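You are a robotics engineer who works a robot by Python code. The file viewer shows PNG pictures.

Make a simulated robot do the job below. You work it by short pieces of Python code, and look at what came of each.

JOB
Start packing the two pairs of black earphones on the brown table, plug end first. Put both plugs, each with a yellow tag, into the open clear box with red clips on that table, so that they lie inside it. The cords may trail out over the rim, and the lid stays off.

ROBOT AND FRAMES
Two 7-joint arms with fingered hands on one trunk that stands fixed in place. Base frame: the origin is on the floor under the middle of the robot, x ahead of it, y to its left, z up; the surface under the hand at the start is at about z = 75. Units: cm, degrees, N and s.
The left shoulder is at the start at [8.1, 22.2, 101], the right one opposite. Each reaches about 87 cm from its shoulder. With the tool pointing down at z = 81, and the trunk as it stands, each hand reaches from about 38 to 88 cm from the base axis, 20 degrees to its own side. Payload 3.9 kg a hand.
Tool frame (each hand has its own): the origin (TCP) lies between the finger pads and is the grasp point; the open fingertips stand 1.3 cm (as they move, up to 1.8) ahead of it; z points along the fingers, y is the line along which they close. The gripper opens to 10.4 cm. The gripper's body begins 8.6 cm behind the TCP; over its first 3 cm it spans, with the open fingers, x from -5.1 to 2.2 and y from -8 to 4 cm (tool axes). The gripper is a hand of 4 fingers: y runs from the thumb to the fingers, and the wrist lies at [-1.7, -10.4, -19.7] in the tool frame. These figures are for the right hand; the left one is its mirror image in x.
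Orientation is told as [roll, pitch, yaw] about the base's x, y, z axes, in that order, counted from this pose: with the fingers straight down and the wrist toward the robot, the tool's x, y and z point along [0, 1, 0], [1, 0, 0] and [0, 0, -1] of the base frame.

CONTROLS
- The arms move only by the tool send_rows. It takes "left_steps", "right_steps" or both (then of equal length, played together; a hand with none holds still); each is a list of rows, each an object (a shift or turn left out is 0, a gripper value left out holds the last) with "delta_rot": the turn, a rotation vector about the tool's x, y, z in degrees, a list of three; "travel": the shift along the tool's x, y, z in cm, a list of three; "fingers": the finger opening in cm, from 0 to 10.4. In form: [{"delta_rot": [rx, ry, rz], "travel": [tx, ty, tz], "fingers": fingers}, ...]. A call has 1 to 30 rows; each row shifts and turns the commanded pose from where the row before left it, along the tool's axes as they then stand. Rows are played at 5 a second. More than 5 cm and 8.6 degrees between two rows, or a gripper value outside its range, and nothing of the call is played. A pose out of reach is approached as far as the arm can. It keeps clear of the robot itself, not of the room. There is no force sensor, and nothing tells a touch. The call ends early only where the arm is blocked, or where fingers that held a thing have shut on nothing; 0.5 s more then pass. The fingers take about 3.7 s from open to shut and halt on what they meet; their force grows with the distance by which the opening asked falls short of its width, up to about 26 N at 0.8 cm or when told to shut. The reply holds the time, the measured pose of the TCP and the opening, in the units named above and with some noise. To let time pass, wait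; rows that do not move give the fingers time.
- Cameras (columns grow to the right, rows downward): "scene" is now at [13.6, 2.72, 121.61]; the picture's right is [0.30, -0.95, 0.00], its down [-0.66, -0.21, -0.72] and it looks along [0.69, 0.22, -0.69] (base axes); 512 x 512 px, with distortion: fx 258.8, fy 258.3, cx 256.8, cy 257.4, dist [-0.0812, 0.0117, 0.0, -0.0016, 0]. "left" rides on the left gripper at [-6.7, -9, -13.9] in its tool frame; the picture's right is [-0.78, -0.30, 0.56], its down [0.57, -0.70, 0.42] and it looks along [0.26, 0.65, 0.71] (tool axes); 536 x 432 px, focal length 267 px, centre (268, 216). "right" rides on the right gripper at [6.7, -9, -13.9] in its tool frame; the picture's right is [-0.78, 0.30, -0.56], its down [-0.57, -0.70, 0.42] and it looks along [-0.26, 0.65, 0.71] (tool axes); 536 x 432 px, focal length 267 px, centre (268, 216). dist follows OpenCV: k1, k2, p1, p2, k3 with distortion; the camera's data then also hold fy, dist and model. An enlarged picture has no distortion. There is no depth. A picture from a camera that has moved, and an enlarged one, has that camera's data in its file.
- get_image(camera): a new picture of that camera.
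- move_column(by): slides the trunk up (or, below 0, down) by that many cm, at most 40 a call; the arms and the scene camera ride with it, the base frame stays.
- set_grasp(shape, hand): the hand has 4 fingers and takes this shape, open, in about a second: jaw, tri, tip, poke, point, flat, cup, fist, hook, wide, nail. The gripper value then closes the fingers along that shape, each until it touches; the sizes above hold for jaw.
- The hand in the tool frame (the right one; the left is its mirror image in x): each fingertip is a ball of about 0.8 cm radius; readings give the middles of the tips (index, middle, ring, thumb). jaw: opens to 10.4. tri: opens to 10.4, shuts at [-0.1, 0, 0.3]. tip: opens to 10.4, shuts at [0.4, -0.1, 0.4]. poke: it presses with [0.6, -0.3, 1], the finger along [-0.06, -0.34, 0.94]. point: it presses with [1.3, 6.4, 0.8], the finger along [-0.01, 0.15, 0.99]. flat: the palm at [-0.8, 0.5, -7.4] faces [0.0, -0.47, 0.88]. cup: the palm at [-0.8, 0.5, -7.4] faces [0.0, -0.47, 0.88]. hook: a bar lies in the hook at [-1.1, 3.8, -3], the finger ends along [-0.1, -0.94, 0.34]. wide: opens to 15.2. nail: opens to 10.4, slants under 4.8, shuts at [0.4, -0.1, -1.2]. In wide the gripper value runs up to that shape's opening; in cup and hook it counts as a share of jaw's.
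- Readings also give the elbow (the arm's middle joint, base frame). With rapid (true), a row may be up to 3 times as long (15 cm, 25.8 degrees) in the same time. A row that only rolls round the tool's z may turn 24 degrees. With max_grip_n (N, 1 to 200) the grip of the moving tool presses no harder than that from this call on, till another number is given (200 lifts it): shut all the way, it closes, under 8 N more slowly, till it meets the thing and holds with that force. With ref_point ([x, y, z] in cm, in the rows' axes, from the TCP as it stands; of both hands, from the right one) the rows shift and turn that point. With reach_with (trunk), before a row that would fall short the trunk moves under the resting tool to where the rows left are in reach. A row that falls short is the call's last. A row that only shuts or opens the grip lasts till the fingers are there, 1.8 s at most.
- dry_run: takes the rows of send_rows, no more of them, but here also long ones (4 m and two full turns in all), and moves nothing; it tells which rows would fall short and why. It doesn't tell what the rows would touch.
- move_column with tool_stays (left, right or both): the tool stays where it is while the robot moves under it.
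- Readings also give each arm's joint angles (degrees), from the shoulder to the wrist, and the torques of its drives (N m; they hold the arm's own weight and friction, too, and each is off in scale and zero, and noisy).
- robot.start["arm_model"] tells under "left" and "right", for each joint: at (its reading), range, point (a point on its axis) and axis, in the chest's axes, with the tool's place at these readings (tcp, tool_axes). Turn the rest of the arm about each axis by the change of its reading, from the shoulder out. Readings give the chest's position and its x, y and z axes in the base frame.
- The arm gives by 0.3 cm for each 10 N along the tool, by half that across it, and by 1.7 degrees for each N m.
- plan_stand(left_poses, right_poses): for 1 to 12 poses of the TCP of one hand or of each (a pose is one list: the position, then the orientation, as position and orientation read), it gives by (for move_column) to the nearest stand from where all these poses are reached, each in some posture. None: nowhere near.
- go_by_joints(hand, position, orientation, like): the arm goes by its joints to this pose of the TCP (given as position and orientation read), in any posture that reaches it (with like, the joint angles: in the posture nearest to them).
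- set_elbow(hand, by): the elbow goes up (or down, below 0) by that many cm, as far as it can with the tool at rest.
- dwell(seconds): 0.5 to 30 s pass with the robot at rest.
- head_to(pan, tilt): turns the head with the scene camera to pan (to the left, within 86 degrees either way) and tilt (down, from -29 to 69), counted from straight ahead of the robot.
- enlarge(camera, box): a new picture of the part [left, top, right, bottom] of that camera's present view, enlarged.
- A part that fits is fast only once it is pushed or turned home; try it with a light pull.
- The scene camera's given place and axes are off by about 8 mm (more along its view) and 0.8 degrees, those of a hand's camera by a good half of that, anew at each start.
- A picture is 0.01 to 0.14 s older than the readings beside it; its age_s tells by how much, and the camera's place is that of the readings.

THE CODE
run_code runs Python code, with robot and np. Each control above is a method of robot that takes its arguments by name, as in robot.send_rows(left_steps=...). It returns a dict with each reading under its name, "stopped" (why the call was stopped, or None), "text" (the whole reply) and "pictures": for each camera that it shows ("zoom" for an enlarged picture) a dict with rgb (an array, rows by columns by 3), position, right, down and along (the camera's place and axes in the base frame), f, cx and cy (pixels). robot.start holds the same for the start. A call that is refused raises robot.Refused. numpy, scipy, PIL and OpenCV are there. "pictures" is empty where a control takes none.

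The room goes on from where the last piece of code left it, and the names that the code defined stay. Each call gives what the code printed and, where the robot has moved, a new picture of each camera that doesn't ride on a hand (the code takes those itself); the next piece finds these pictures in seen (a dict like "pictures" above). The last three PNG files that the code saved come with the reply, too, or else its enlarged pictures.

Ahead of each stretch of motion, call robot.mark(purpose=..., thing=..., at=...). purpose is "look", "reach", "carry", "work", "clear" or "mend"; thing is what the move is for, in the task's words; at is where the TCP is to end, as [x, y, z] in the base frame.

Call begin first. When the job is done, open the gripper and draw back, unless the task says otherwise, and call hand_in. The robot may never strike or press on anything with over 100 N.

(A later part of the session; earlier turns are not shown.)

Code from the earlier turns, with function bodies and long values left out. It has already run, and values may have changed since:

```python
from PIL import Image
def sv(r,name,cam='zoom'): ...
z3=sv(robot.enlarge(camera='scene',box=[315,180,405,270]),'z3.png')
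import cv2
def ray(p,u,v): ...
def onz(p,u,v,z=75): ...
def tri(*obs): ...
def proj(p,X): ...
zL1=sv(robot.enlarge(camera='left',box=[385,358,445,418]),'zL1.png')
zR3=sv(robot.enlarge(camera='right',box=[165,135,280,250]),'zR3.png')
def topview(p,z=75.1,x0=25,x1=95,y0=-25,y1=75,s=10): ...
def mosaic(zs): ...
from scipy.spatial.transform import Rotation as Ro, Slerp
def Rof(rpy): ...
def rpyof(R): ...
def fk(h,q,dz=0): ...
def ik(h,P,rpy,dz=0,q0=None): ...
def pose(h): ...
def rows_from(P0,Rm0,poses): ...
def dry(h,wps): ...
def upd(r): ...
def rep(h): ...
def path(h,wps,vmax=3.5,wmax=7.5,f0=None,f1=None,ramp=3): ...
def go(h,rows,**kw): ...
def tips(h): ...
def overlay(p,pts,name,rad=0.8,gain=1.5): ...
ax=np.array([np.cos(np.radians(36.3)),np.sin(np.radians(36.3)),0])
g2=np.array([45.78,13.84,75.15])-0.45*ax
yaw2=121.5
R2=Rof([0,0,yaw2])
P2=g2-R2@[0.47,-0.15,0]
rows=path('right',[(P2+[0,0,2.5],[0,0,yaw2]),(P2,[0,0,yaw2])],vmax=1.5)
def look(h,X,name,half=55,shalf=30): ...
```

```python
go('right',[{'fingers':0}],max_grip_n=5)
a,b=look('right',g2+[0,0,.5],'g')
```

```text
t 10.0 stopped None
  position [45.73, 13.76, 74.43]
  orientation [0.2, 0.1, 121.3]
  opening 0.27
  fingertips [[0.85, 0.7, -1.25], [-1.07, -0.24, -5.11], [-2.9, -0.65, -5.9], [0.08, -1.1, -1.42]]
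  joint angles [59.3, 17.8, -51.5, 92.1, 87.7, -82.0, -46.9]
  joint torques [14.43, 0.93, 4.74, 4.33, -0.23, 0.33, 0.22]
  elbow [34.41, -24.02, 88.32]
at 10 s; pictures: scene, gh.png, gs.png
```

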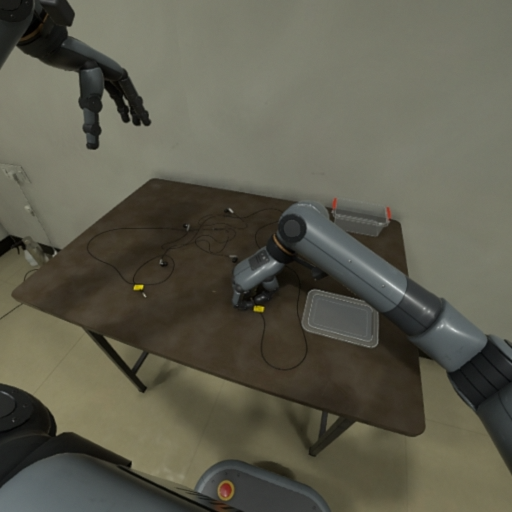

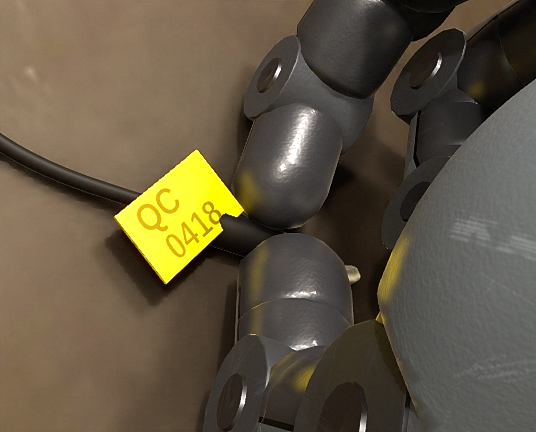

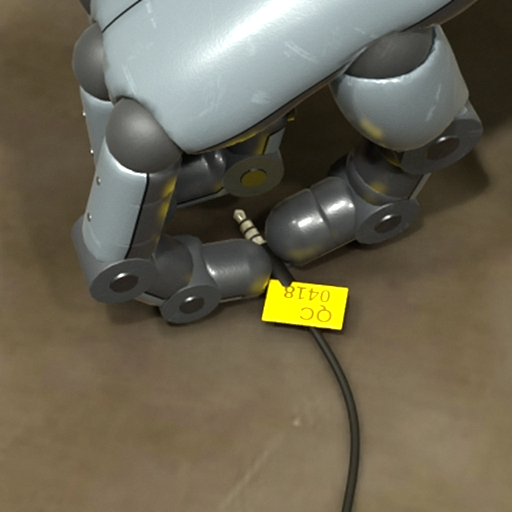

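```python
robot.mark(purpose='carry',thing='earphone plug with yellow tag (QC 0418)',at=[82.5,-8,78])
go('right',[{'travel':[0,0,-0.8]}]*6)
a,b=look('right',pose('right')[0]+[0,0,1],'g',shalf=45)
```

```text
t 11.6 stopped None
  position [45.86, 13.92, 79.26]
  orientation [0.1, 0.1, 121.3]
  opening 0.25
  fingertips [[0.85, 0.7, -1.25], [-1.05, -0.21, -5.56], [-3.07, -0.49, -6.31], [0.08, -1.1, -1.42]]
  joint angles [62.9, 18.2, -48.0, 93.5, 90.4, -85.4, -43.5]
  joint torques [14.83, 0.61, 5.45, 4.1, -0.11, 0.49, 0.24]
  elbow [35.41, -24.0, 90.5]
at 12 s; pictures: scene, gh.png, gs.png
```

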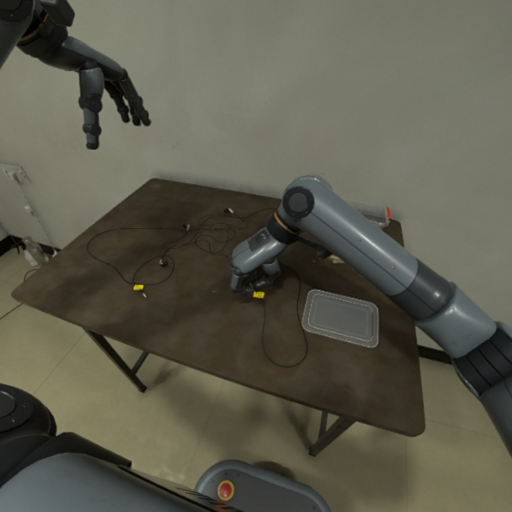

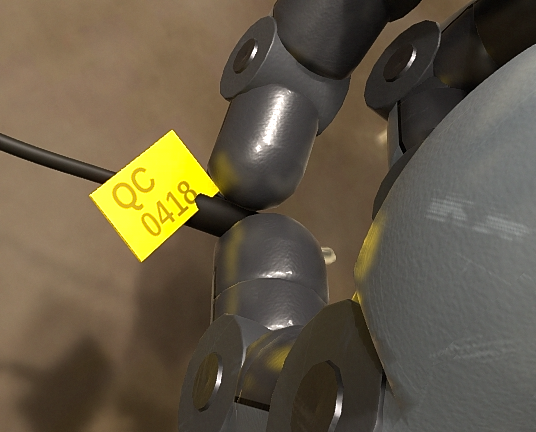

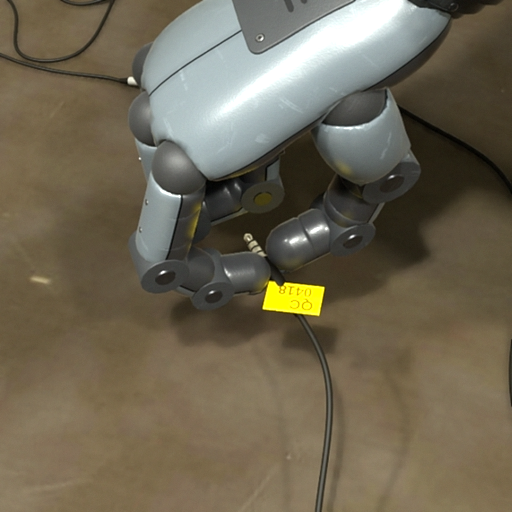

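```python
P,R=pose('right')
tl=lambda t:(R.T@(t[0]-P),t[1])
print('idx DIP',tl(tri((b,212,296),(a,243,55))))
print('th IP',tl(tri((b,352,240),(a,207,377))))
print('th MCP',tl(tri((b,392,183),(a,322,402))))
print('plug tip',tl(tri((b,245,235),(a,336,257))))
print('plug rear',tl(tri((b,281,285),(a,198,200))))
hf=robot.enlarge(camera='right',box=[200,110,480,390])['pictures']['zoom']
overlay(hf,tips('right'),'o1.png',gain=1.8)
overlay(z3,[],'o2.png');overlay(zR3,[],'o3.png')
```

```text
idx DIP (array([ 1.74,  2.02, -1.61]), [0.02, 0.02])
th IP (array([ 0.7 , -3.36, -1.98]), [0.02, 0.02])
th MCP (array([ 1.14, -4.53, -5.28]), [0.1, 0.1])
plug tip (array([-1.39,  0.16, -0.92]), [0.05, 0.05])
plug rear (array([ 1.39, -0.54, -1.09]), [0.03, 0.03])
at 12 s; pictures: o1.png, o2.png, o3.png
```

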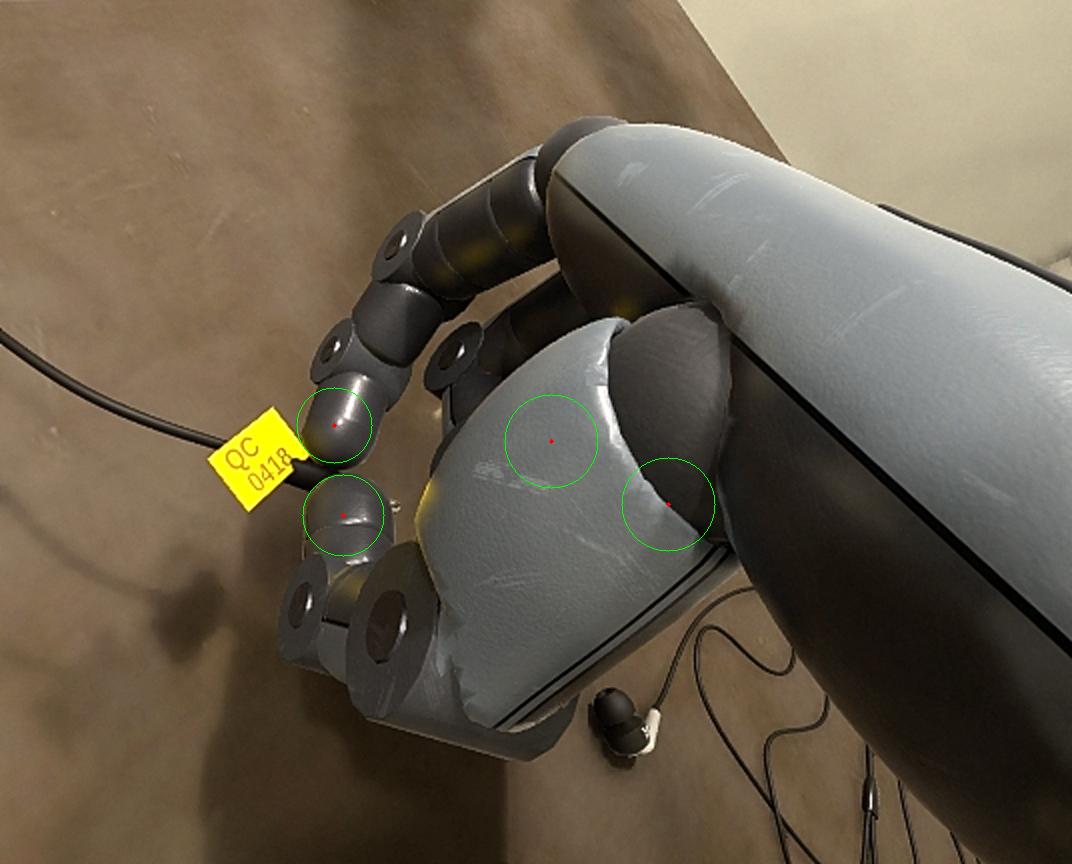

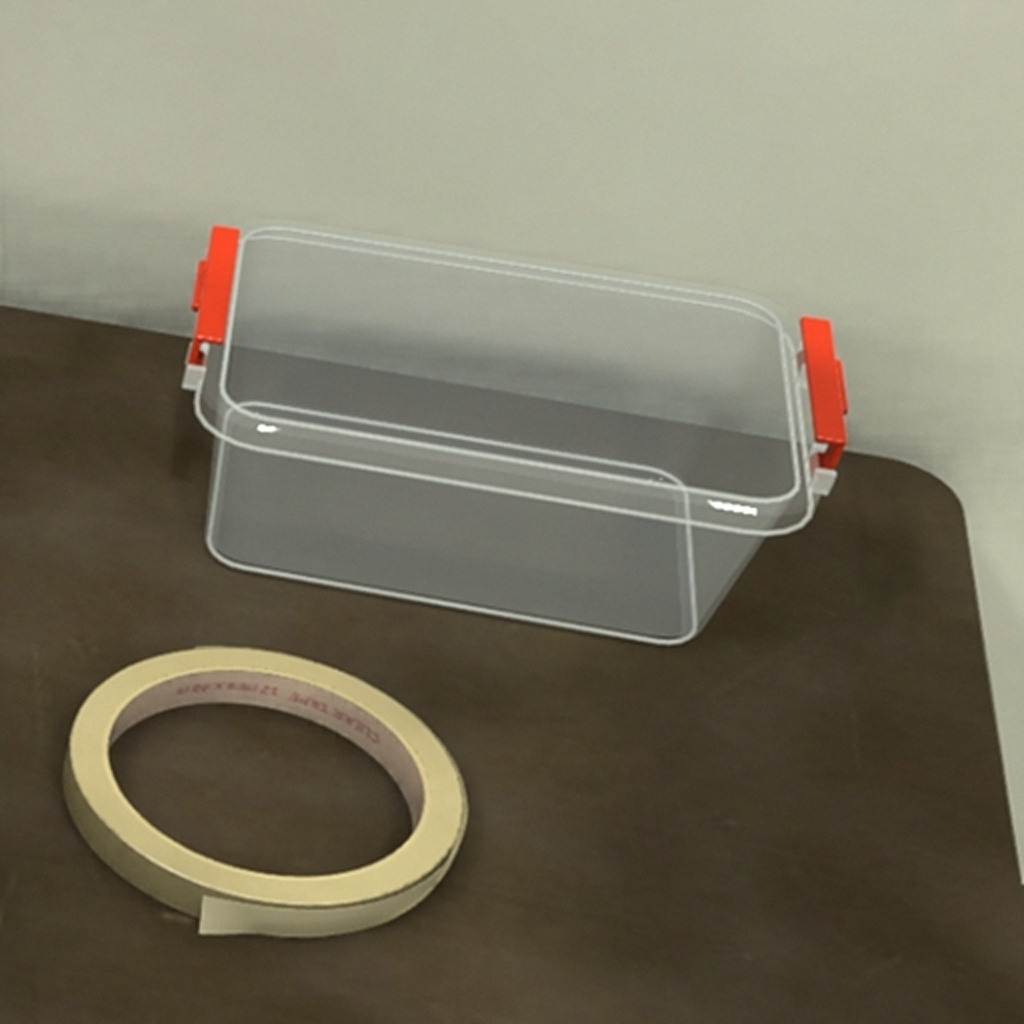

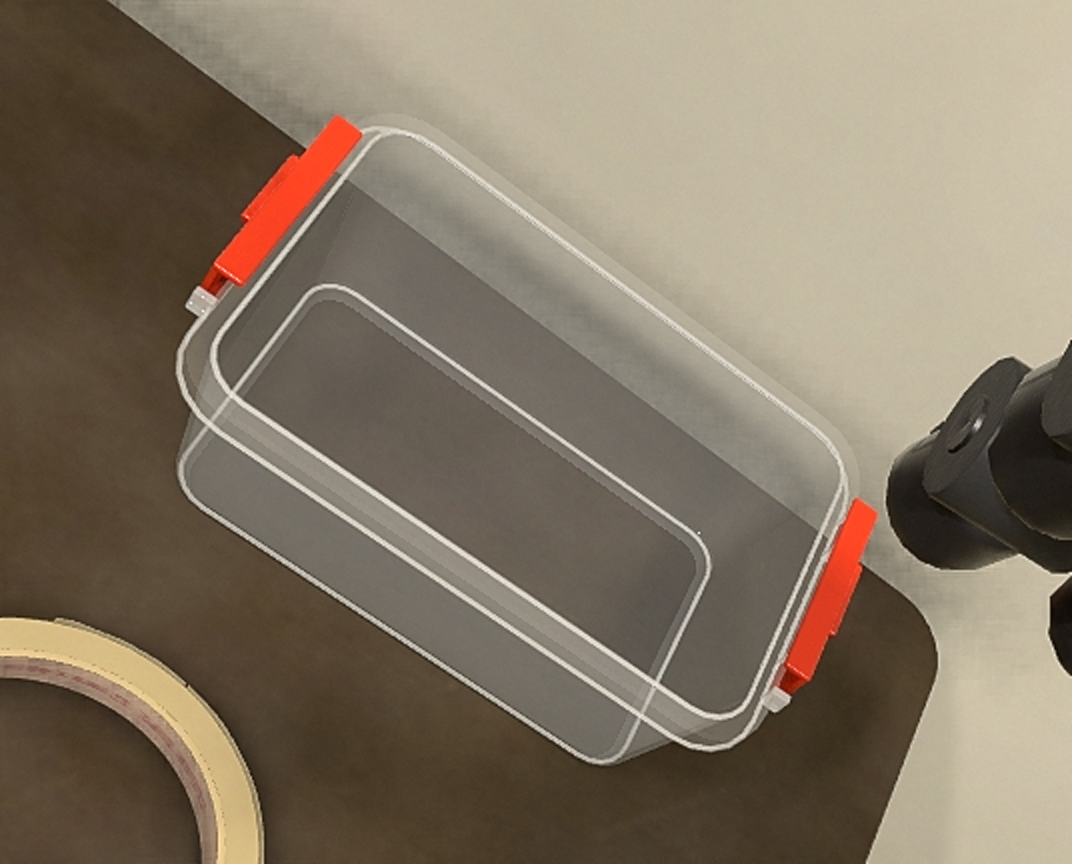

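```python
print('idx PIP',tl(tri((b,163,276),(hf,198,122))))
print('idx MCP',tl(tri((b,177,166),(hf,294,86))))
print('th base',tl(tri((b,355,127),(hf,330,205))))
for zb in (75.1,):
  print('bottom R',[onz(zR3,u/2,v/2,zb)[:2] for u,v in [(400,638),(520,407),(260,370),(665,665)]])
  print('bottom S',[onz(z3,u/2,v/2,zb)[:2] for u,v in [(450,604),(450,434),(214,480),(692,570)]])
for zb in (80.6,81,81.4):
  print(zb,'rim R',[onz(zR3,u/2,v/2,zb)[:2] for u,v in [(450,543),(620,283),(295,230),(800,585)]])
  print(zb,'rim S',[onz(z3,u/2,v/2,zb)[:2] for u,v in [(500,458),(500,258),(231,310),(792,410)]])
zL3=sv(robot.enlarge(camera='left',box=[436,0,536,90]),'zL3.png')
```

```text
idx PIP (array([ 2.02,  3.71, -3.58]), [0.0, 0.0])
idx MCP (array([ 1.25,  2.85, -8.01]), [0.01, 0.01])
th base (array([ 1.58, -2.97, -9.29]), [0.42, 0.42])
bottom R [array([78.52, -7.12]), array([86.78, -6.52]), array([82.74, -0.71]), array([ 82.5 , -13.33])]
bottom S [array([78.86, -7.17]), array([87.12, -6.9 ]), array([82.74, -0.57]), array([ 82.41, -13.44])]
80.6 rim R [array([77.65, -6.36]), array([87.3 , -6.43]), array([82.34,  0.3 ]), array([ 82.72, -14.06])]
80.6 rim S [array([77.72, -7.01]), array([87.68, -6.8 ]), array([82.7 ,  0.11]), array([ 82.22, -14.17])]
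81 rim R [array([77.35, -6.32]), array([86.9 , -6.39]), array([81.99,  0.27]), array([ 82.37, -13.93])]
81 rim S [array([77.09, -6.91]), array([86.96, -6.71]), array([82.03,  0.13]), array([ 81.55, -14.01])]
81.4 rim R [array([77.06, -6.28]), array([86.49, -6.35]), array([81.64,  0.24]), array([ 82.02, -13.81])]
81.4 rim S [array([76.47, -6.82]), array([86.24, -6.61]), array([81.36,  0.16]), array([ 80.88, -13.84])]
at 12 s; pictures: zL3.png
```

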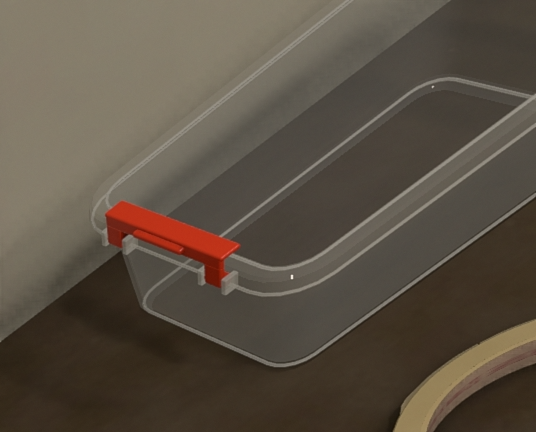

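```python
def onx(p,u,v,x):
    o,d=ray(p,u,v);o=R.T@(o-P);d=R.T@d;return o+d*(x-o[0])/d[0]
print('mid DIP',onx(b,262,199,-0.25),'mid PIP',onx(hf,227,177,-0.2),'mid MCP',onx(b,152,117,-1.1),'ring MCP',onx(b,155,68,-3.3))
def handpts(op,h):
    d=(op-0.3)/2
    ch=[[((0.88,0.7+d,-1.25),.85),((0.95,2.1+d,-1.6),1.05),((1.1,3.75+.55*d,-3.6),1.15),((1.1,2.85,-8),1.2)],
        [((0.08,-1.1-d,-1.4),.95),((-0.25,-3.3-d,-2),1.2),((0,-4.5-.5*d,-5.3),1.45),((0.5,-3.2,-9.3),2.0)],
        [((-1.1,-0.3,-5),.85),((-1.1,-0.1,-3.3),1.05),((-1.1,2.4+.7*d,-3.3),1.15),((-1.1,3,-8),1.2)],
        [((-3,-0.6,-5.6),.85),((-3.1,-0.2,-3.9),1.05),((-3.3,2.1+.7*d,-3.8),1.15),((-3.4,2.7,-8),1.3)],
        [((-3.6,2,-8.5),1.5),((-3.6,-3.5,-11.5),1.5)]]
    pts=[];rad=[]
    for c in ch:
        for (p0,r0),(p1,r1) in zip(c[:-1],c[1:]):
            for t in np.linspace(0,1,5): pts.append(np.array(p0)*(1-t)+np.array(p1)*t);rad.append(r0*(1-t)+r1*t)
    pts=np.array(pts)
    if h=='left':pts[:,0]*=-1
    return pts,np.array(rad)
from scipy.spatial import cKDTree
BC=np.array([82.6,-6.95])
def rrect(hx,hy,r,z,c=None):
    c=BC if c is None else c
    o=[]
    for sx,sy,a0 in ((1,1,0),(-1,1,90),(-1,-1,180),(1,-1,270)):
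        for an in np.radians(np.linspace(a0,a0+90,8)): o.append([c[0]+sx*(hx-r)+r*np.cos(an),c[1]+sy*(hy-r)+r*np.sin(an),z])
    o=np.array(o+[o[0]]);s=np.r_[0,np.cumsum(np.linalg.norm(np.diff(o,axis=0),axis=1))];t=np.arange(0,s[-1],.2)
    return np.stack([np.interp(t,s,o[:,i]) for i in range(3)],1)
def mkbox():
    bp=[rrect(4.1+.7*t,6.3+.8*t,.9+.6*t,75.1+5.5*t) for t in np.linspace(0,1,25)]
    bp.append(np.array([[BC[0]+x,BC[1]+s*y,81.5] for x in np.arange(-2.8,2.9,.2) for y in (7.3,7.7,8.1) for s in (1,-1)]))
    return cKDTree(np.vstack(bp))
BT=mkbox()
HP={(h,o):handpts(o,h) for h in ('left','right') for o in (.3,1.6)}
def clear(h,Pt,Rt):
    m=9
    for o in (.3,1.6):
        p,r=HP[h,o];w=Pt+p@Rt.T
        m=min(m,(BT.query(w)[0]-r).min(),(w[:,2]-r-75.3).min())
    return m
from scipy.optimize import minimize
def best(h,rpy,ytar,mg=0.55):
    Rt=Rof(rpy);off=Rt@np.array([0.4 if h=='right' else -.4,-.3,-1.0])
    res=None
    for x in np.arange(80.5,85.1,.25):
        z=83.
        while z>75.5 and clear(h,np.array([x,ytar,z-.2])-off,Rt)>mg: z-=.2
        if res is None or z<res[2]-1e-6:res=np.array([x,ytar,z])
    return res,res-off
for yaw,pit in ((0,0),(20,0),(20,-8),(35,-8),(50,-12),(60,-18),(70,-22),(80,-30),(-30,0),(-50,-10)):
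    Rt=Ro.from_euler('y',pit,degrees=True).as_matrix()@Rof([0,0,yaw]);e=rpyof(Rt)
    for yt in (-7,-9):
        pl,Pt=best('right',e,yt);q,er=ik('right',Pt,e)
        print(yaw,pit,e.round(0),'plug',pl,'tcp',Pt,'elbow',q[3].round(),round(er,2))
```

```text
mid DIP [-0.25 -0.27 -3.96] mid PIP [-0.2   2.43 -3.32] mid MCP [-1.1   3.24 -8.05] ring MCP [-3.3   2.74 -8.18]
0 0 [0. 0. 0.] plug [82.75 -7.   80.8 ] tcp [83.05 -7.4  79.8 ] elbow 21.0 0.31
0 0 [0. 0. 0.] plug [82.75 -9.   80.8 ] tcp [83.05 -9.4  79.8 ] elbow 22.0 0.08
20 0 [ 0.  0. 20.] plug [82.75 -7.   80.  ] tcp [83.17 -7.27 79.  ] elbow 21.0 0.87
20 0 [ 0.  0. 20.] plug [82.75 -9.   80.  ] tcp [83.17 -9.27 79.  ] elbow 21.0 0.68
20 -8 [-3. -8. 20.] plug [83.25 -7.   80.2 ] tcp [83.8  -7.27 79.27] elbow 34.0 0.01
20 -8 [-3. -8. 20.] plug [83.25 -9.   80.2 ] tcp [83.8  -9.27 79.27] elbow 37.0 0.01
35 -8 [-5. -7. 35.] plug [83. -7. 79.] tcp [83.61 -7.16 78.08] elbow 21.0 0.4
35 -8 [-5. -7. 35.] plug [83. -9. 79.] tcp [83.61 -9.16 78.08] elbow 21.0 0.26
50 -12 [-9. -8. 51.] plug [82.75 -7.   78.6 ] tcp [83.45 -7.03 77.73] elbow 21.0 0.83
50 -12 [-9. -8. 51.] plug [82. -9. 80.] tcp [82.7  -9.03 79.13] elbow 22.0 0.1
60 -18 [-16.  -9.  61.] plug [82.75 -7.   78.  ] tcp [83.53 -6.94 77.2 ] elbow 21.0 0.75
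60 -18 [-16.  -9.  61.] plug [81. -9. 81.] tcp [81.78 -8.94 80.2 ] elbow 41.0 0.01
70 -22 [-21.  -7.  71.] plug [82.75 -7.   77.2 ] tcp [83.57 -6.85 76.45] elbow 21.0 1.15
70 -22 [-21.  -7.  71.] plug [80.5 -9.  81.6] tcp [81.32 -8.85 80.85] elbow 42.0 0.01
80 -30 [-30.  -5.  81.] plug [83.25 -7.   76.8 ] tcp [84.14 -6.77 76.16] elbow 21.0 1.11
80 -30 [-30.  -5.  81.] plug [80.5 -9.  81.6] tcp [81.39 -8.77 80.96] elbow 47.0 0.01
-30 0 [  0.   0. -30.] plug [82.75 -7.   80.6 ] tcp [82.81 -7.5  79.6 ] elbow 21.0 1.41
-30 0 [  0.   0. -30.] plug [82.75 -9.   80.6 ] tcp [82.81 -9.5  79.6 ] elbow 21.0 1.05
-50 -10 [  8.  -6. -50.] plug [83.25 -7.   79.  ] tcp [83.31 -7.49 78.  ] elbow 21.0 1.65
-50 -10 [  8.  -6. -50.] plug [82.5 -9.  80.6] tcp [82.56 -9.49 79.6 ] elbow 21.0 0.6
at 12 s; pictures: none, as the robot has not moved
```

```python
from scipy.optimize import differential_evolution
def wrist(h,Pt,Rt): return Pt+Rt@np.array([-1.7 if h=='right' else 1.7,-10.4,-19.7])
for h,qq in (('right',[80,15,-60,32,52,-57,37]),('left',[78,3,-52,31,39,-40,29])):
    for e4 in (21,30,35,40):
        q=list(qq);q[3]=e4;_,_,pts=fk(h,q);print(h,e4,pts[1],np.linalg.norm(pts[5]-pts[1]).round(2))
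SH={'right':np.array([9.0,-21.9,101.7]),'left':np.array([9.0,21.9,101.7])}
def opt(h,yaw,dmax=63.3,mg=.55,dz=0):
    def build(x):
        Rt=Ro.from_euler('xy',x[3:5],degrees=True).as_matrix()@Rof([0,0,yaw]);off=Rt@np.array([0.4 if h=='right' else -.4,-.3,-1.0])
        return x[:3]-off,Rt
    def f(x):
        Pt,Rt=build(x)
        c=min(clear(h,Pt+[0,0,k],Rt) for k in (0,1.5))
        return x[2]+0.15*x[1]+20*max(0,mg-c)+10*max(0,np.linalg.norm(wrist(h,Pt,Rt)-SH[h]-[0,0,dz])-dmax)
    s=differential_evolution(f,[(81,84.5),(-10,-5.5),(76,82),(-30,30),(-40,5)],seed=1,maxiter=50,popsize=10,polish=False)
    Pt,Rt=build(s.x);q,er=ik(h,Pt,rpyof(Rt),dz)
    print(h,yaw,'plug',s.x[:3],'tilt',s.x[3:].round(),'tcp',Pt,'rpy',rpyof(Rt).round(1),'clr',round(clear(h,Pt,Rt),2),q.round(),round(er,2))
for yaw in (25,40,55,70): opt('right',yaw)
for yaw in (-15,-30,-45,-60,-75): opt('left',yaw)
```

```text
right 21 [  9.11 -21.81 102.22] 64.14
right 30 [  9.11 -21.81 102.22] 63.85
right 35 [  9.11 -21.81 102.22] 63.52
right 40 [  9.11 -21.81 102.22] 63.07
left 21 [  9.09  21.82 102.16] 63.97
left 30 [  9.09  21.82 102.16] 63.62
left 35 [  9.09  21.82 102.16] 63.25
left 40 [  9.09  21.82 102.16] 62.77
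right 25 plug [83.34 -9.81 79.66] tilt [ -3. -12.] tcp [ 83.97 -10.09  78.79] rpy [-7.5 -9.3 25.3] clr 0.54 [ 73.  22. -52.  42.  54. -46.   7.] 0.0
right 40 plug [83.33 -9.25 78.98] tilt [-17. -18.] tcp [84.07 -9.64 78.25] rpy [-23.8  -3.3  38.1] clr 0.65 [ 76.  20. -60.  40.  52. -45.  -5.] 0.01
right 55 plug [83.84 -8.49 78.14] tilt [-10. -26.] tcp [84.73 -8.64 77.48] rpy [-26.9  -7.7  54.6] clr 0.61 [ 72.  21. -52.  41.  63. -39. -32.] 0.01
right 70 plug [83.47 -8.69 77.68] tilt [-15. -32.] tcp [84.4  -8.82 77.08] rpy [-34.8   1.9  65. ] clr 0.66 [ 73.  20. -54.  40.  64. -42. -46.] 0.01
left -15 plug [84.28 -5.66 80.75] tilt [-13. -25.] tcp [85.08 -5.58 79.97] rpy [ -5.4 -27.3 -16.5] clr 0.57 [ 72.   3. -43.  31.  24. -26.  35.] 0.01
left -30 plug [84.1  -7.92 81.04] tilt [ -0. -35.] tcp [85.05 -7.73 80.48] rpy [ 19.  -29.6 -35.1] clr 0.56 [ 73.   0. -50.  27.  10. -21.  34.] 0.01
left -45 plug [84.41 -6.11 80.17] tilt [  2. -38.] tcp [85.42 -6.01 79.69] rpy [ 30.2 -24.9 -51.2] clr 0.55 [ 72.   3. -47.  31.  27. -20.  -0.] 0.01
left -60 plug [82.73 -6.5  80.23] tilt [  7. -38.] tcp [83.73 -6.43 79.74] rpy [ 36.3 -12.7 -61.8] clr 0.64 [ 74.   6. -53.  37.  42. -30. -19.] 0.01
left -75 plug [81.21 -6.88 80.09] tilt [  7. -39.] tcp [82.21 -6.95 79.58] rpy [ 38.8  -4.2 -74.1] clr 0.57 [ 75.   7. -50.  39.  55. -37. -44.] 0.01
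at 12 s; pictures: none, as the robot has not moved
```

```python
E2=[-24,-7,48]
for yt in (-8,-8.5,-9):
    pl,Pt=best('right',E2,yt,0.6);print(pl,Pt,ik('right',Pt,E2))
pl,Pr2=best('right',E2,-8.5,0.6)
print('cam',Pr2+Rof(E2)@[6.7,-9,-13.9])
hov=np.array([Pr2[0]-0.3,Pr2[1],83.5])
rows=path('right',[([50,14.5,85],[0,0,115]),([74,11,87],[-10,-5,75]),([82.5,-2,87],[-21,-7,53]),(hov,E2)],vmax=2.8,wmax=6)
print(len(rows));d=robot.dry_run(right_steps=rows)['text'];print(d)
if d.startswith('every'):
    robot.mark(purpose='carry',thing='earphone plug with yellow tag (QC 0418)',at=Pr2.tolist())
    go('right',rows)
    a,b=look('right',[82.6,-6.9,80],'g',half=130,shalf=55)
```

```text
[83.75 -8.   78.6 ] [84.58 -8.23 77.89] (array([ 73.97,  20.03, -54.63,  39.87,  59.18, -40.53, -20.47]), np.float64(0.006447593848779074))
[83.75 -8.5  78.6 ] [84.58 -8.73 77.89] (array([ 73.58,  20.67, -54.25,  40.5 ,  59.21, -40.71, -20.83]), np.float64(0.006236277328708507))
[83.75 -9.   78.6 ] [84.58 -9.23 77.89] (array([ 73.2 ,  21.29, -53.87,  41.09,  59.28, -40.88, -21.23]), np.float64(0.0060557687587193655))
cam [69.04 -8.39 86.69]
22
every row is in reach
right fingertips at the last pose, as now bent (base frame): [[83.6, -7.7, 84.3], [82.7, -8.8, 88.9], [83.4, -10.1, 90.3], [82.8, -9.4, 84.6]]
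t 16.5 stopped None
  position [84.25, -9.03, 83.6]
  orientation [-24.1, -7.1, 48.0]
  opening 0.25
  fingertips [[0.85, 0.7, -1.25], [-1.05, -0.21, -5.56], [-3.07, -0.49, -6.31], [0.08, -1.1, -1.42]]
  joint angles [75.1, 23.9, -49.2, 46.7, 56.8, -48.1, -19.7]
  joint torques [20.47, 5.19, 2.7, 3.88, -0.88, 0.82, 0.21]
  elbow [37.52, -24.55, 97.2]
at 16 s; pictures: scene, gh.png, gs.png
```

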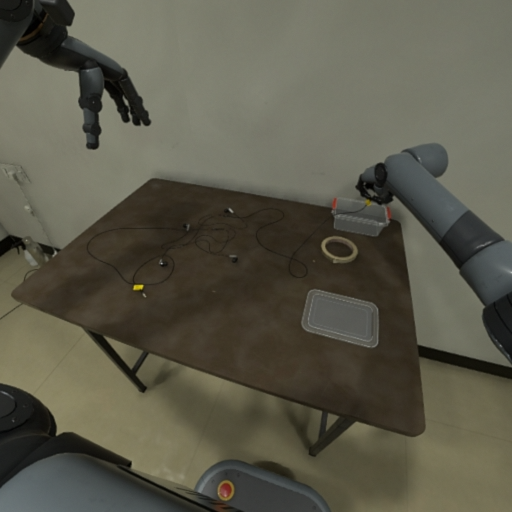

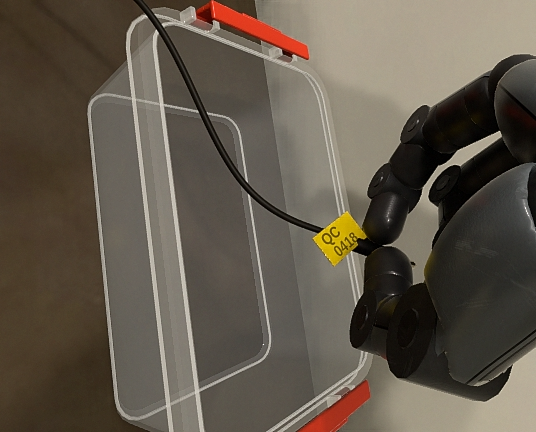

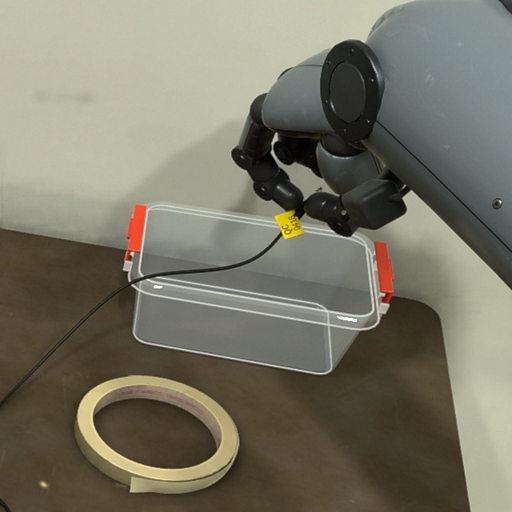

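```python
def ovbox(p,h,name,gain=1.6,hand=True):
    im=np.clip(p['rgb'].astype(float)*gain,0,255).astype('u1');im=cv2.resize(im,None,fx=2,fy=2,interpolation=cv2.INTER_CUBIC)
    for X in np.vstack([rrect(4.1,6.3,.9,75.1)[::2],rrect(4.8,7.1,1.5,80.6)[::2]]):
        u,v=proj(p,X);cv2.circle(im,(int(2*u),int(2*v)),1,(0,255,255),-1)
    if hand:
        P,R=pose(h);pp,rr=HP[h,.3]
        for X,r_ in list(zip(P+pp@R.T,rr))[::5]:
            u,v=proj(p,X);cv2.circle(im,(int(2*u),int(2*v)),int(2*p['f']*r_/((X-p['position'])@p['along'])),(0,255,0),1)
    Image.fromarray(im).save(name)
ovbox(a,'right','o1.png');ovbox(b,'right','o2.png')
```

```text
at 16 s; pictures: o1.png, o2.png
```

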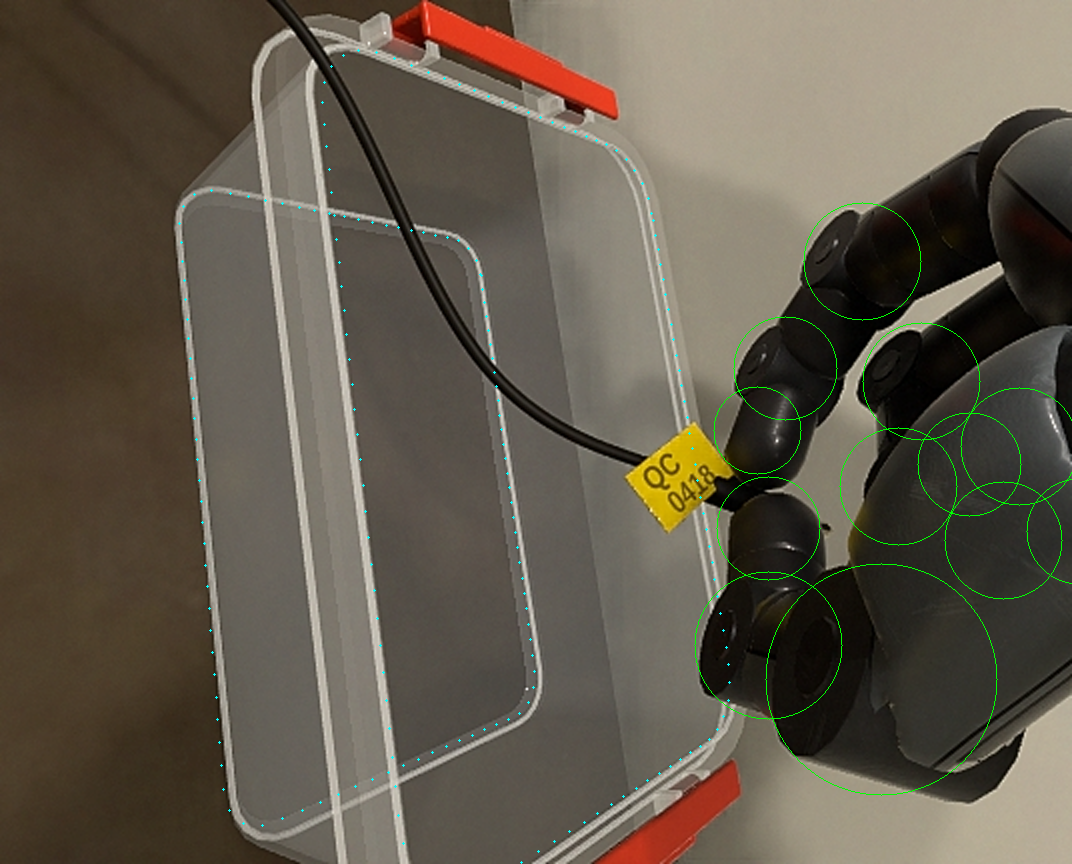

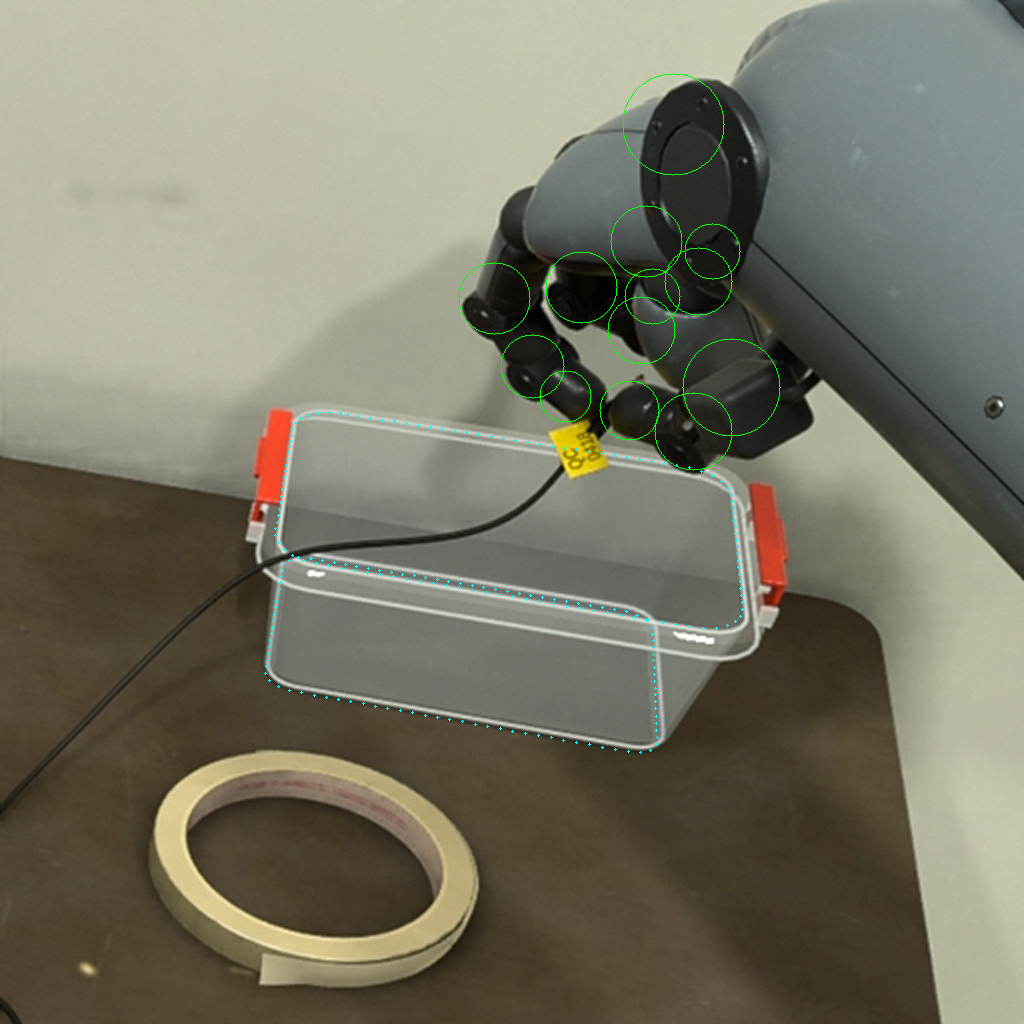

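```python
BC=np.array([82.6,-7.0]);BT=mkbox()
tgt=np.array([84.5,-8.75,77.9])
P,R=pose('right');print([round(clear('right',P+(tgt-P)*t,R),2) for t in np.linspace(0,1,8)])
go('right',path('right',[(tgt,E2)],vmax=1.2))
a,b=look('right',[82.6,-6.9,78.5],'g',half=130,shalf=55)
ovbox(a,'right','o1.png',hand=False)
```

```text
[np.float64(3.16), np.float64(2.57), np.float64(2.06), np.float64(1.7), np.float64(1.55), np.float64(1.34), np.float64(1.15), np.float64(0.67)]
t 18.2 stopped None
  position [84.37, -8.64, 77.74]
  orientation [-24.1, -7.0, 48.0]
  opening 0.05
  fingertips [[0.79, 0.54, -1.2], [-1.05, -0.21, -5.56], [-3.07, -0.49, -6.31], [0.0, -1.13, -1.28]]
  joint angles [72.4, 19.7, -50.4, 40.6, 56.0, -41.8, -21.7]
  joint torques [19.56, 5.2, 2.05, 3.89, -0.81, 1.0, 0.25]
  elbow [37.12, -22.66, 95.13]
at 18 s; pictures: scene, gh.png, gs.png, o1.png
```

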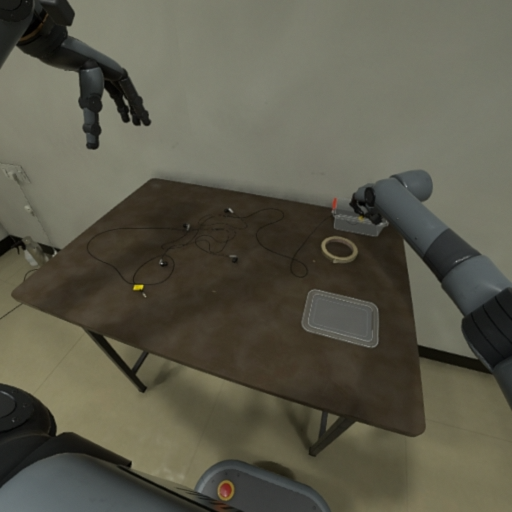

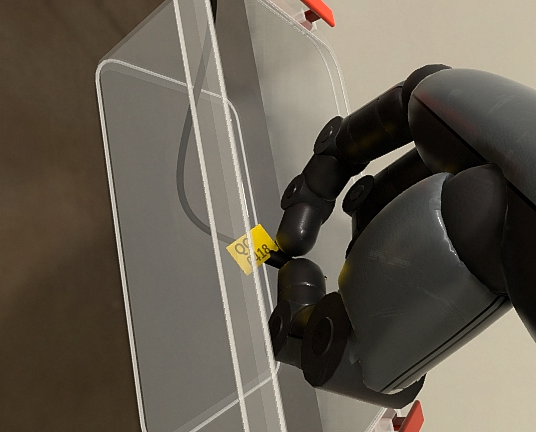

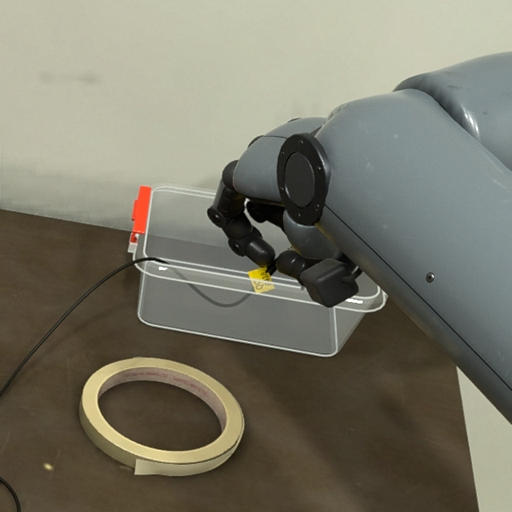

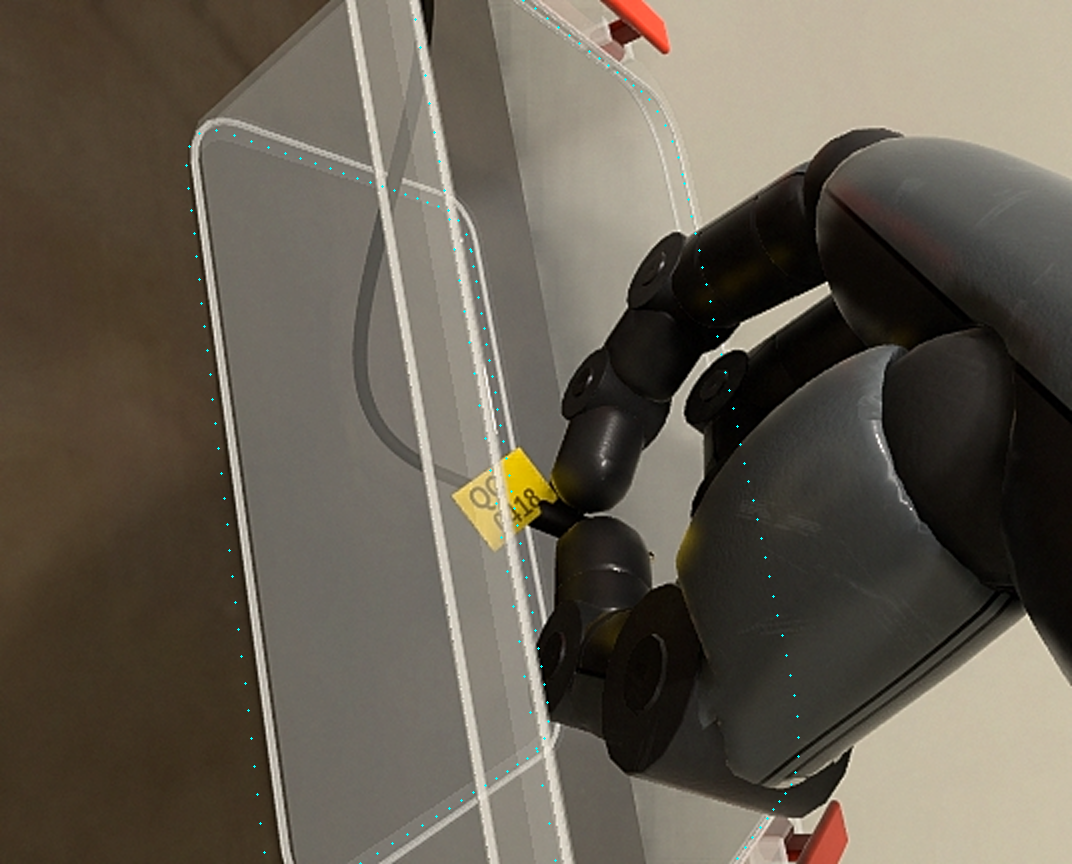

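```python
robot.mark(purpose='clear',thing='earphone plug with yellow tag (QC 0418)',at=[55,-36,98])
go('right',[{'fingers':1.5}])
a,b=look('right',[82.6,-6.9,78.5],'g',half=130,shalf=55)
ovbox(b,'right','o1.png',hand=False)
```

```text
t 19.7 stopped None
  position [84.37, -8.64, 77.75]
  orientation [-24.1, -7.0, 48.0]
  opening 1.54
  fingertips [[0.82, 1.38, -1.24], [-1.11, -0.43, -4.66], [-2.96, -0.76, -5.45], [-0.02, -1.74, -1.27]]
  joint angles [72.4, 19.7, -50.4, 40.6, 56.0, -41.9, -21.7]
  joint torques [20.18, 5.24, 2.01, 3.98, -0.81, 0.92, 0.22]
  elbow [37.12, -22.66, 95.13]
at 20 s; pictures: scene, gh.png, gs.png, o1.png
```

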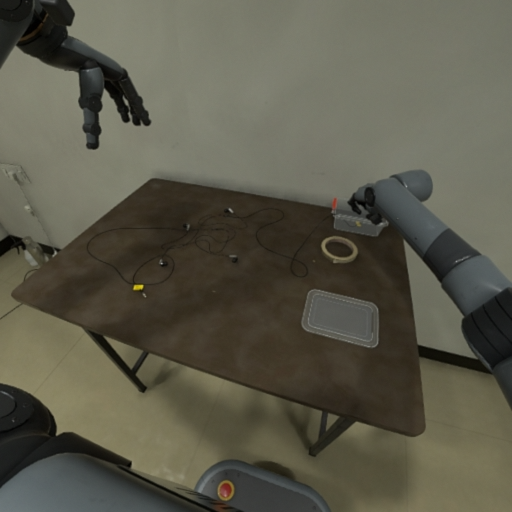

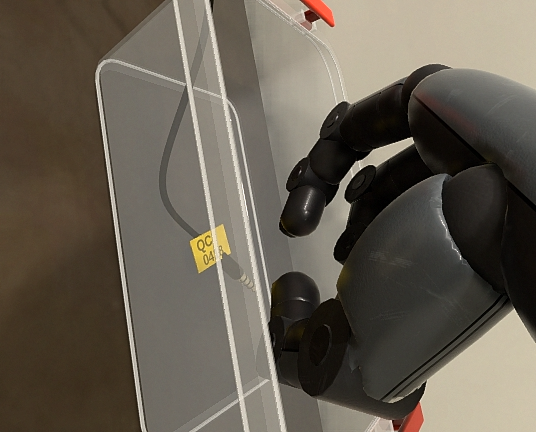

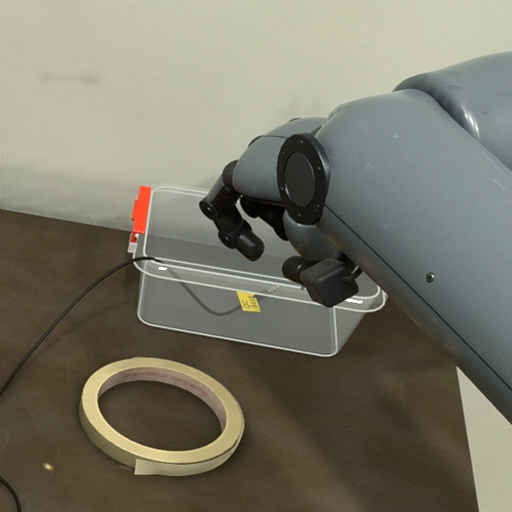

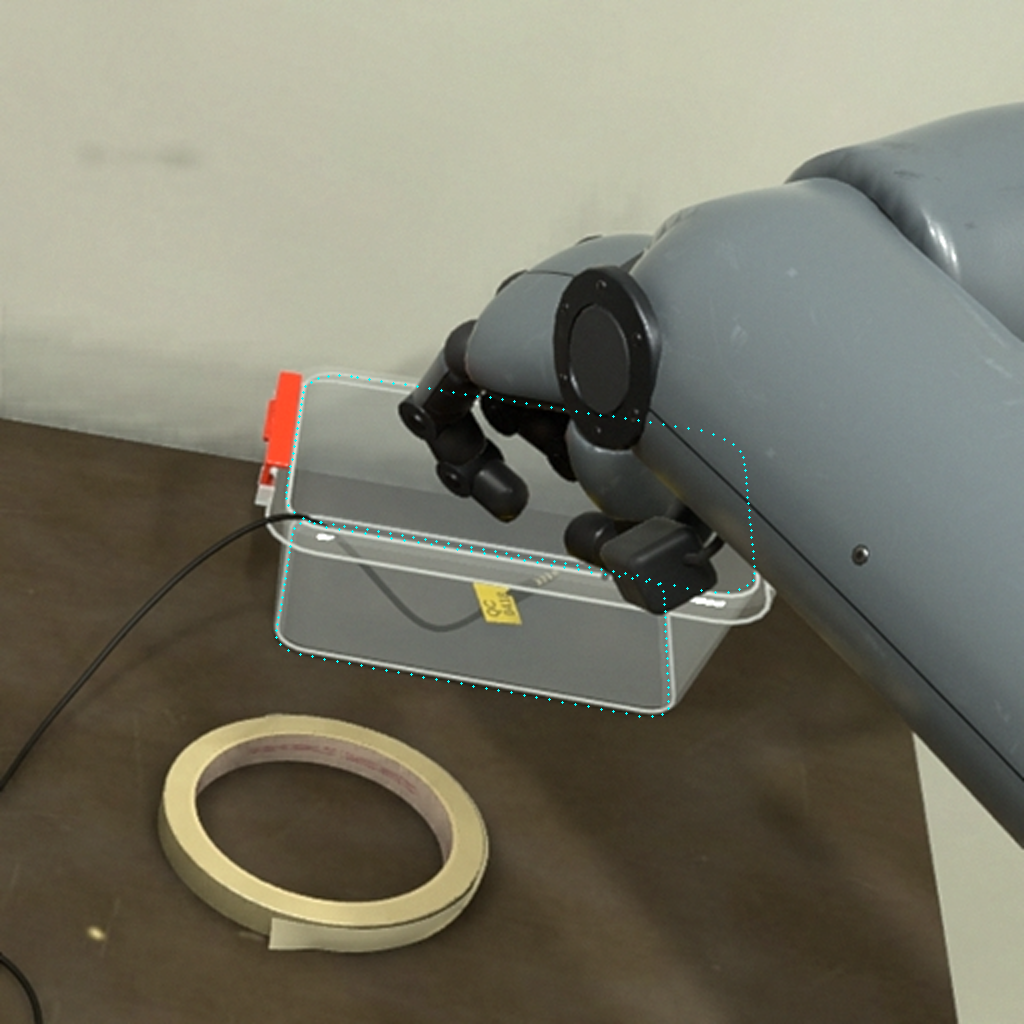

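```python
rows=path('right',[([84,-8.7,84],E2),([77,-14,92],[-18,-6,44]),([58,-32,97],[0,0,30])],vmax=3)
d=robot.dry_run(right_steps=rows)['text'];print(len(rows),d)
assert d.startswith('every')
go('right',rows)
for z in (75.3,): print('L cam',onz(zL1,424,247,z),onz(zL1,334,232,z),onz(zL1,246,219,z))
hd1=60.0
ax1=np.array([np.cos(np.radians(hd1)),np.sin(np.radians(hd1)),0])
yaw1=hd1-90+6
g1=np.array([40.8,38.55,80.5])+0.55*ax1
R1=Rof([0,0,yaw1]);P1=g1-R1@[-0.47,-0.15,0]
robot.mark(purpose='reach',thing='earphone plug with yellow tag (QC 0417)',at=[float(P1[0]),float(P1[1]),74.5])
upd(robot.set_grasp(shape='nail',hand='left'))
rows=path('left',[(P1+[0.7,0,7],[0,0,yaw1+3]),(P1,[0,0,yaw1])],vmax=2.4,f0=9.8,f1=1.8)
d=robot.dry_run(left_steps=rows)['text'];print(len(rows),d)
if d.startswith('every'):
    go('left',rows)
    a,b=look('left',[41,39,78],'g',half=70,shalf=40)
    overlay(a,tips('left'),'o1.png');overlay(b,tips('left'),'o2.png')
    zb=sv(robot.enlarge(camera='scene',box=[315,180,405,270]),'zb.png')
```

```text
18 every row is in reach
right fingertips at the last pose, as now bent (base frame): [[58.8, -30.6, 98.2], [58.2, -33.2, 101.6], [58.9, -35.0, 102.3], [56.5, -32.8, 98.3]]
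t 24.7 stopped None
  position [57.98, -32.11, 96.79]
  orientation [0.4, 0.0, 30.1]
  opening 1.57
  fingertips [[0.82, 1.38, -1.24], [-1.11, -0.43, -4.66], [-2.96, -0.76, -5.45], [0.12, -1.68, -1.31]]
  joint angles [40.7, 76.8, -10.5, 107.1, 89.2, -82.0, 4.9]
  joint torques [12.1, 8.76, 5.72, 0.92, -0.76, 0.72, 0.2]
  elbow [20.27, -48.5, 99.64]
L cam [40.48 37.07 75.3 ] [41.17 38.32 75.3 ] [41.84 39.6  75.3 ]
15 every row is in reach
left fingertips at the last pose, as now bent (base frame): [[46.1, 35.9, 80.3], [41.5, 40.5, 85.0], [41.9, 42.4, 85.7], [35.8, 41.8, 80.5]]
t 29.1 stopped None
  position [41.35, 39.54, 80.42]
  orientation [0.0, -0.1, -23.8]
  opening 1.9
  fingertips [[-0.78, 1.34, -1.25], [1.08, -0.36, -4.62], [2.99, -0.68, -5.51], [-0.05, -1.8, -1.4]]
  joint angles [-16.4, 46.8, 31.5, 135.9, 70.1, -87.7, -7.1]
  joint torques [5.58, 7.58, 6.14, 4.55, -0.31, 0.8, 0.14]
  elbow [1.95, 44.44, 82.42]
at 29 s; pictures: scene, o1.png, o2.png, zb.png
```

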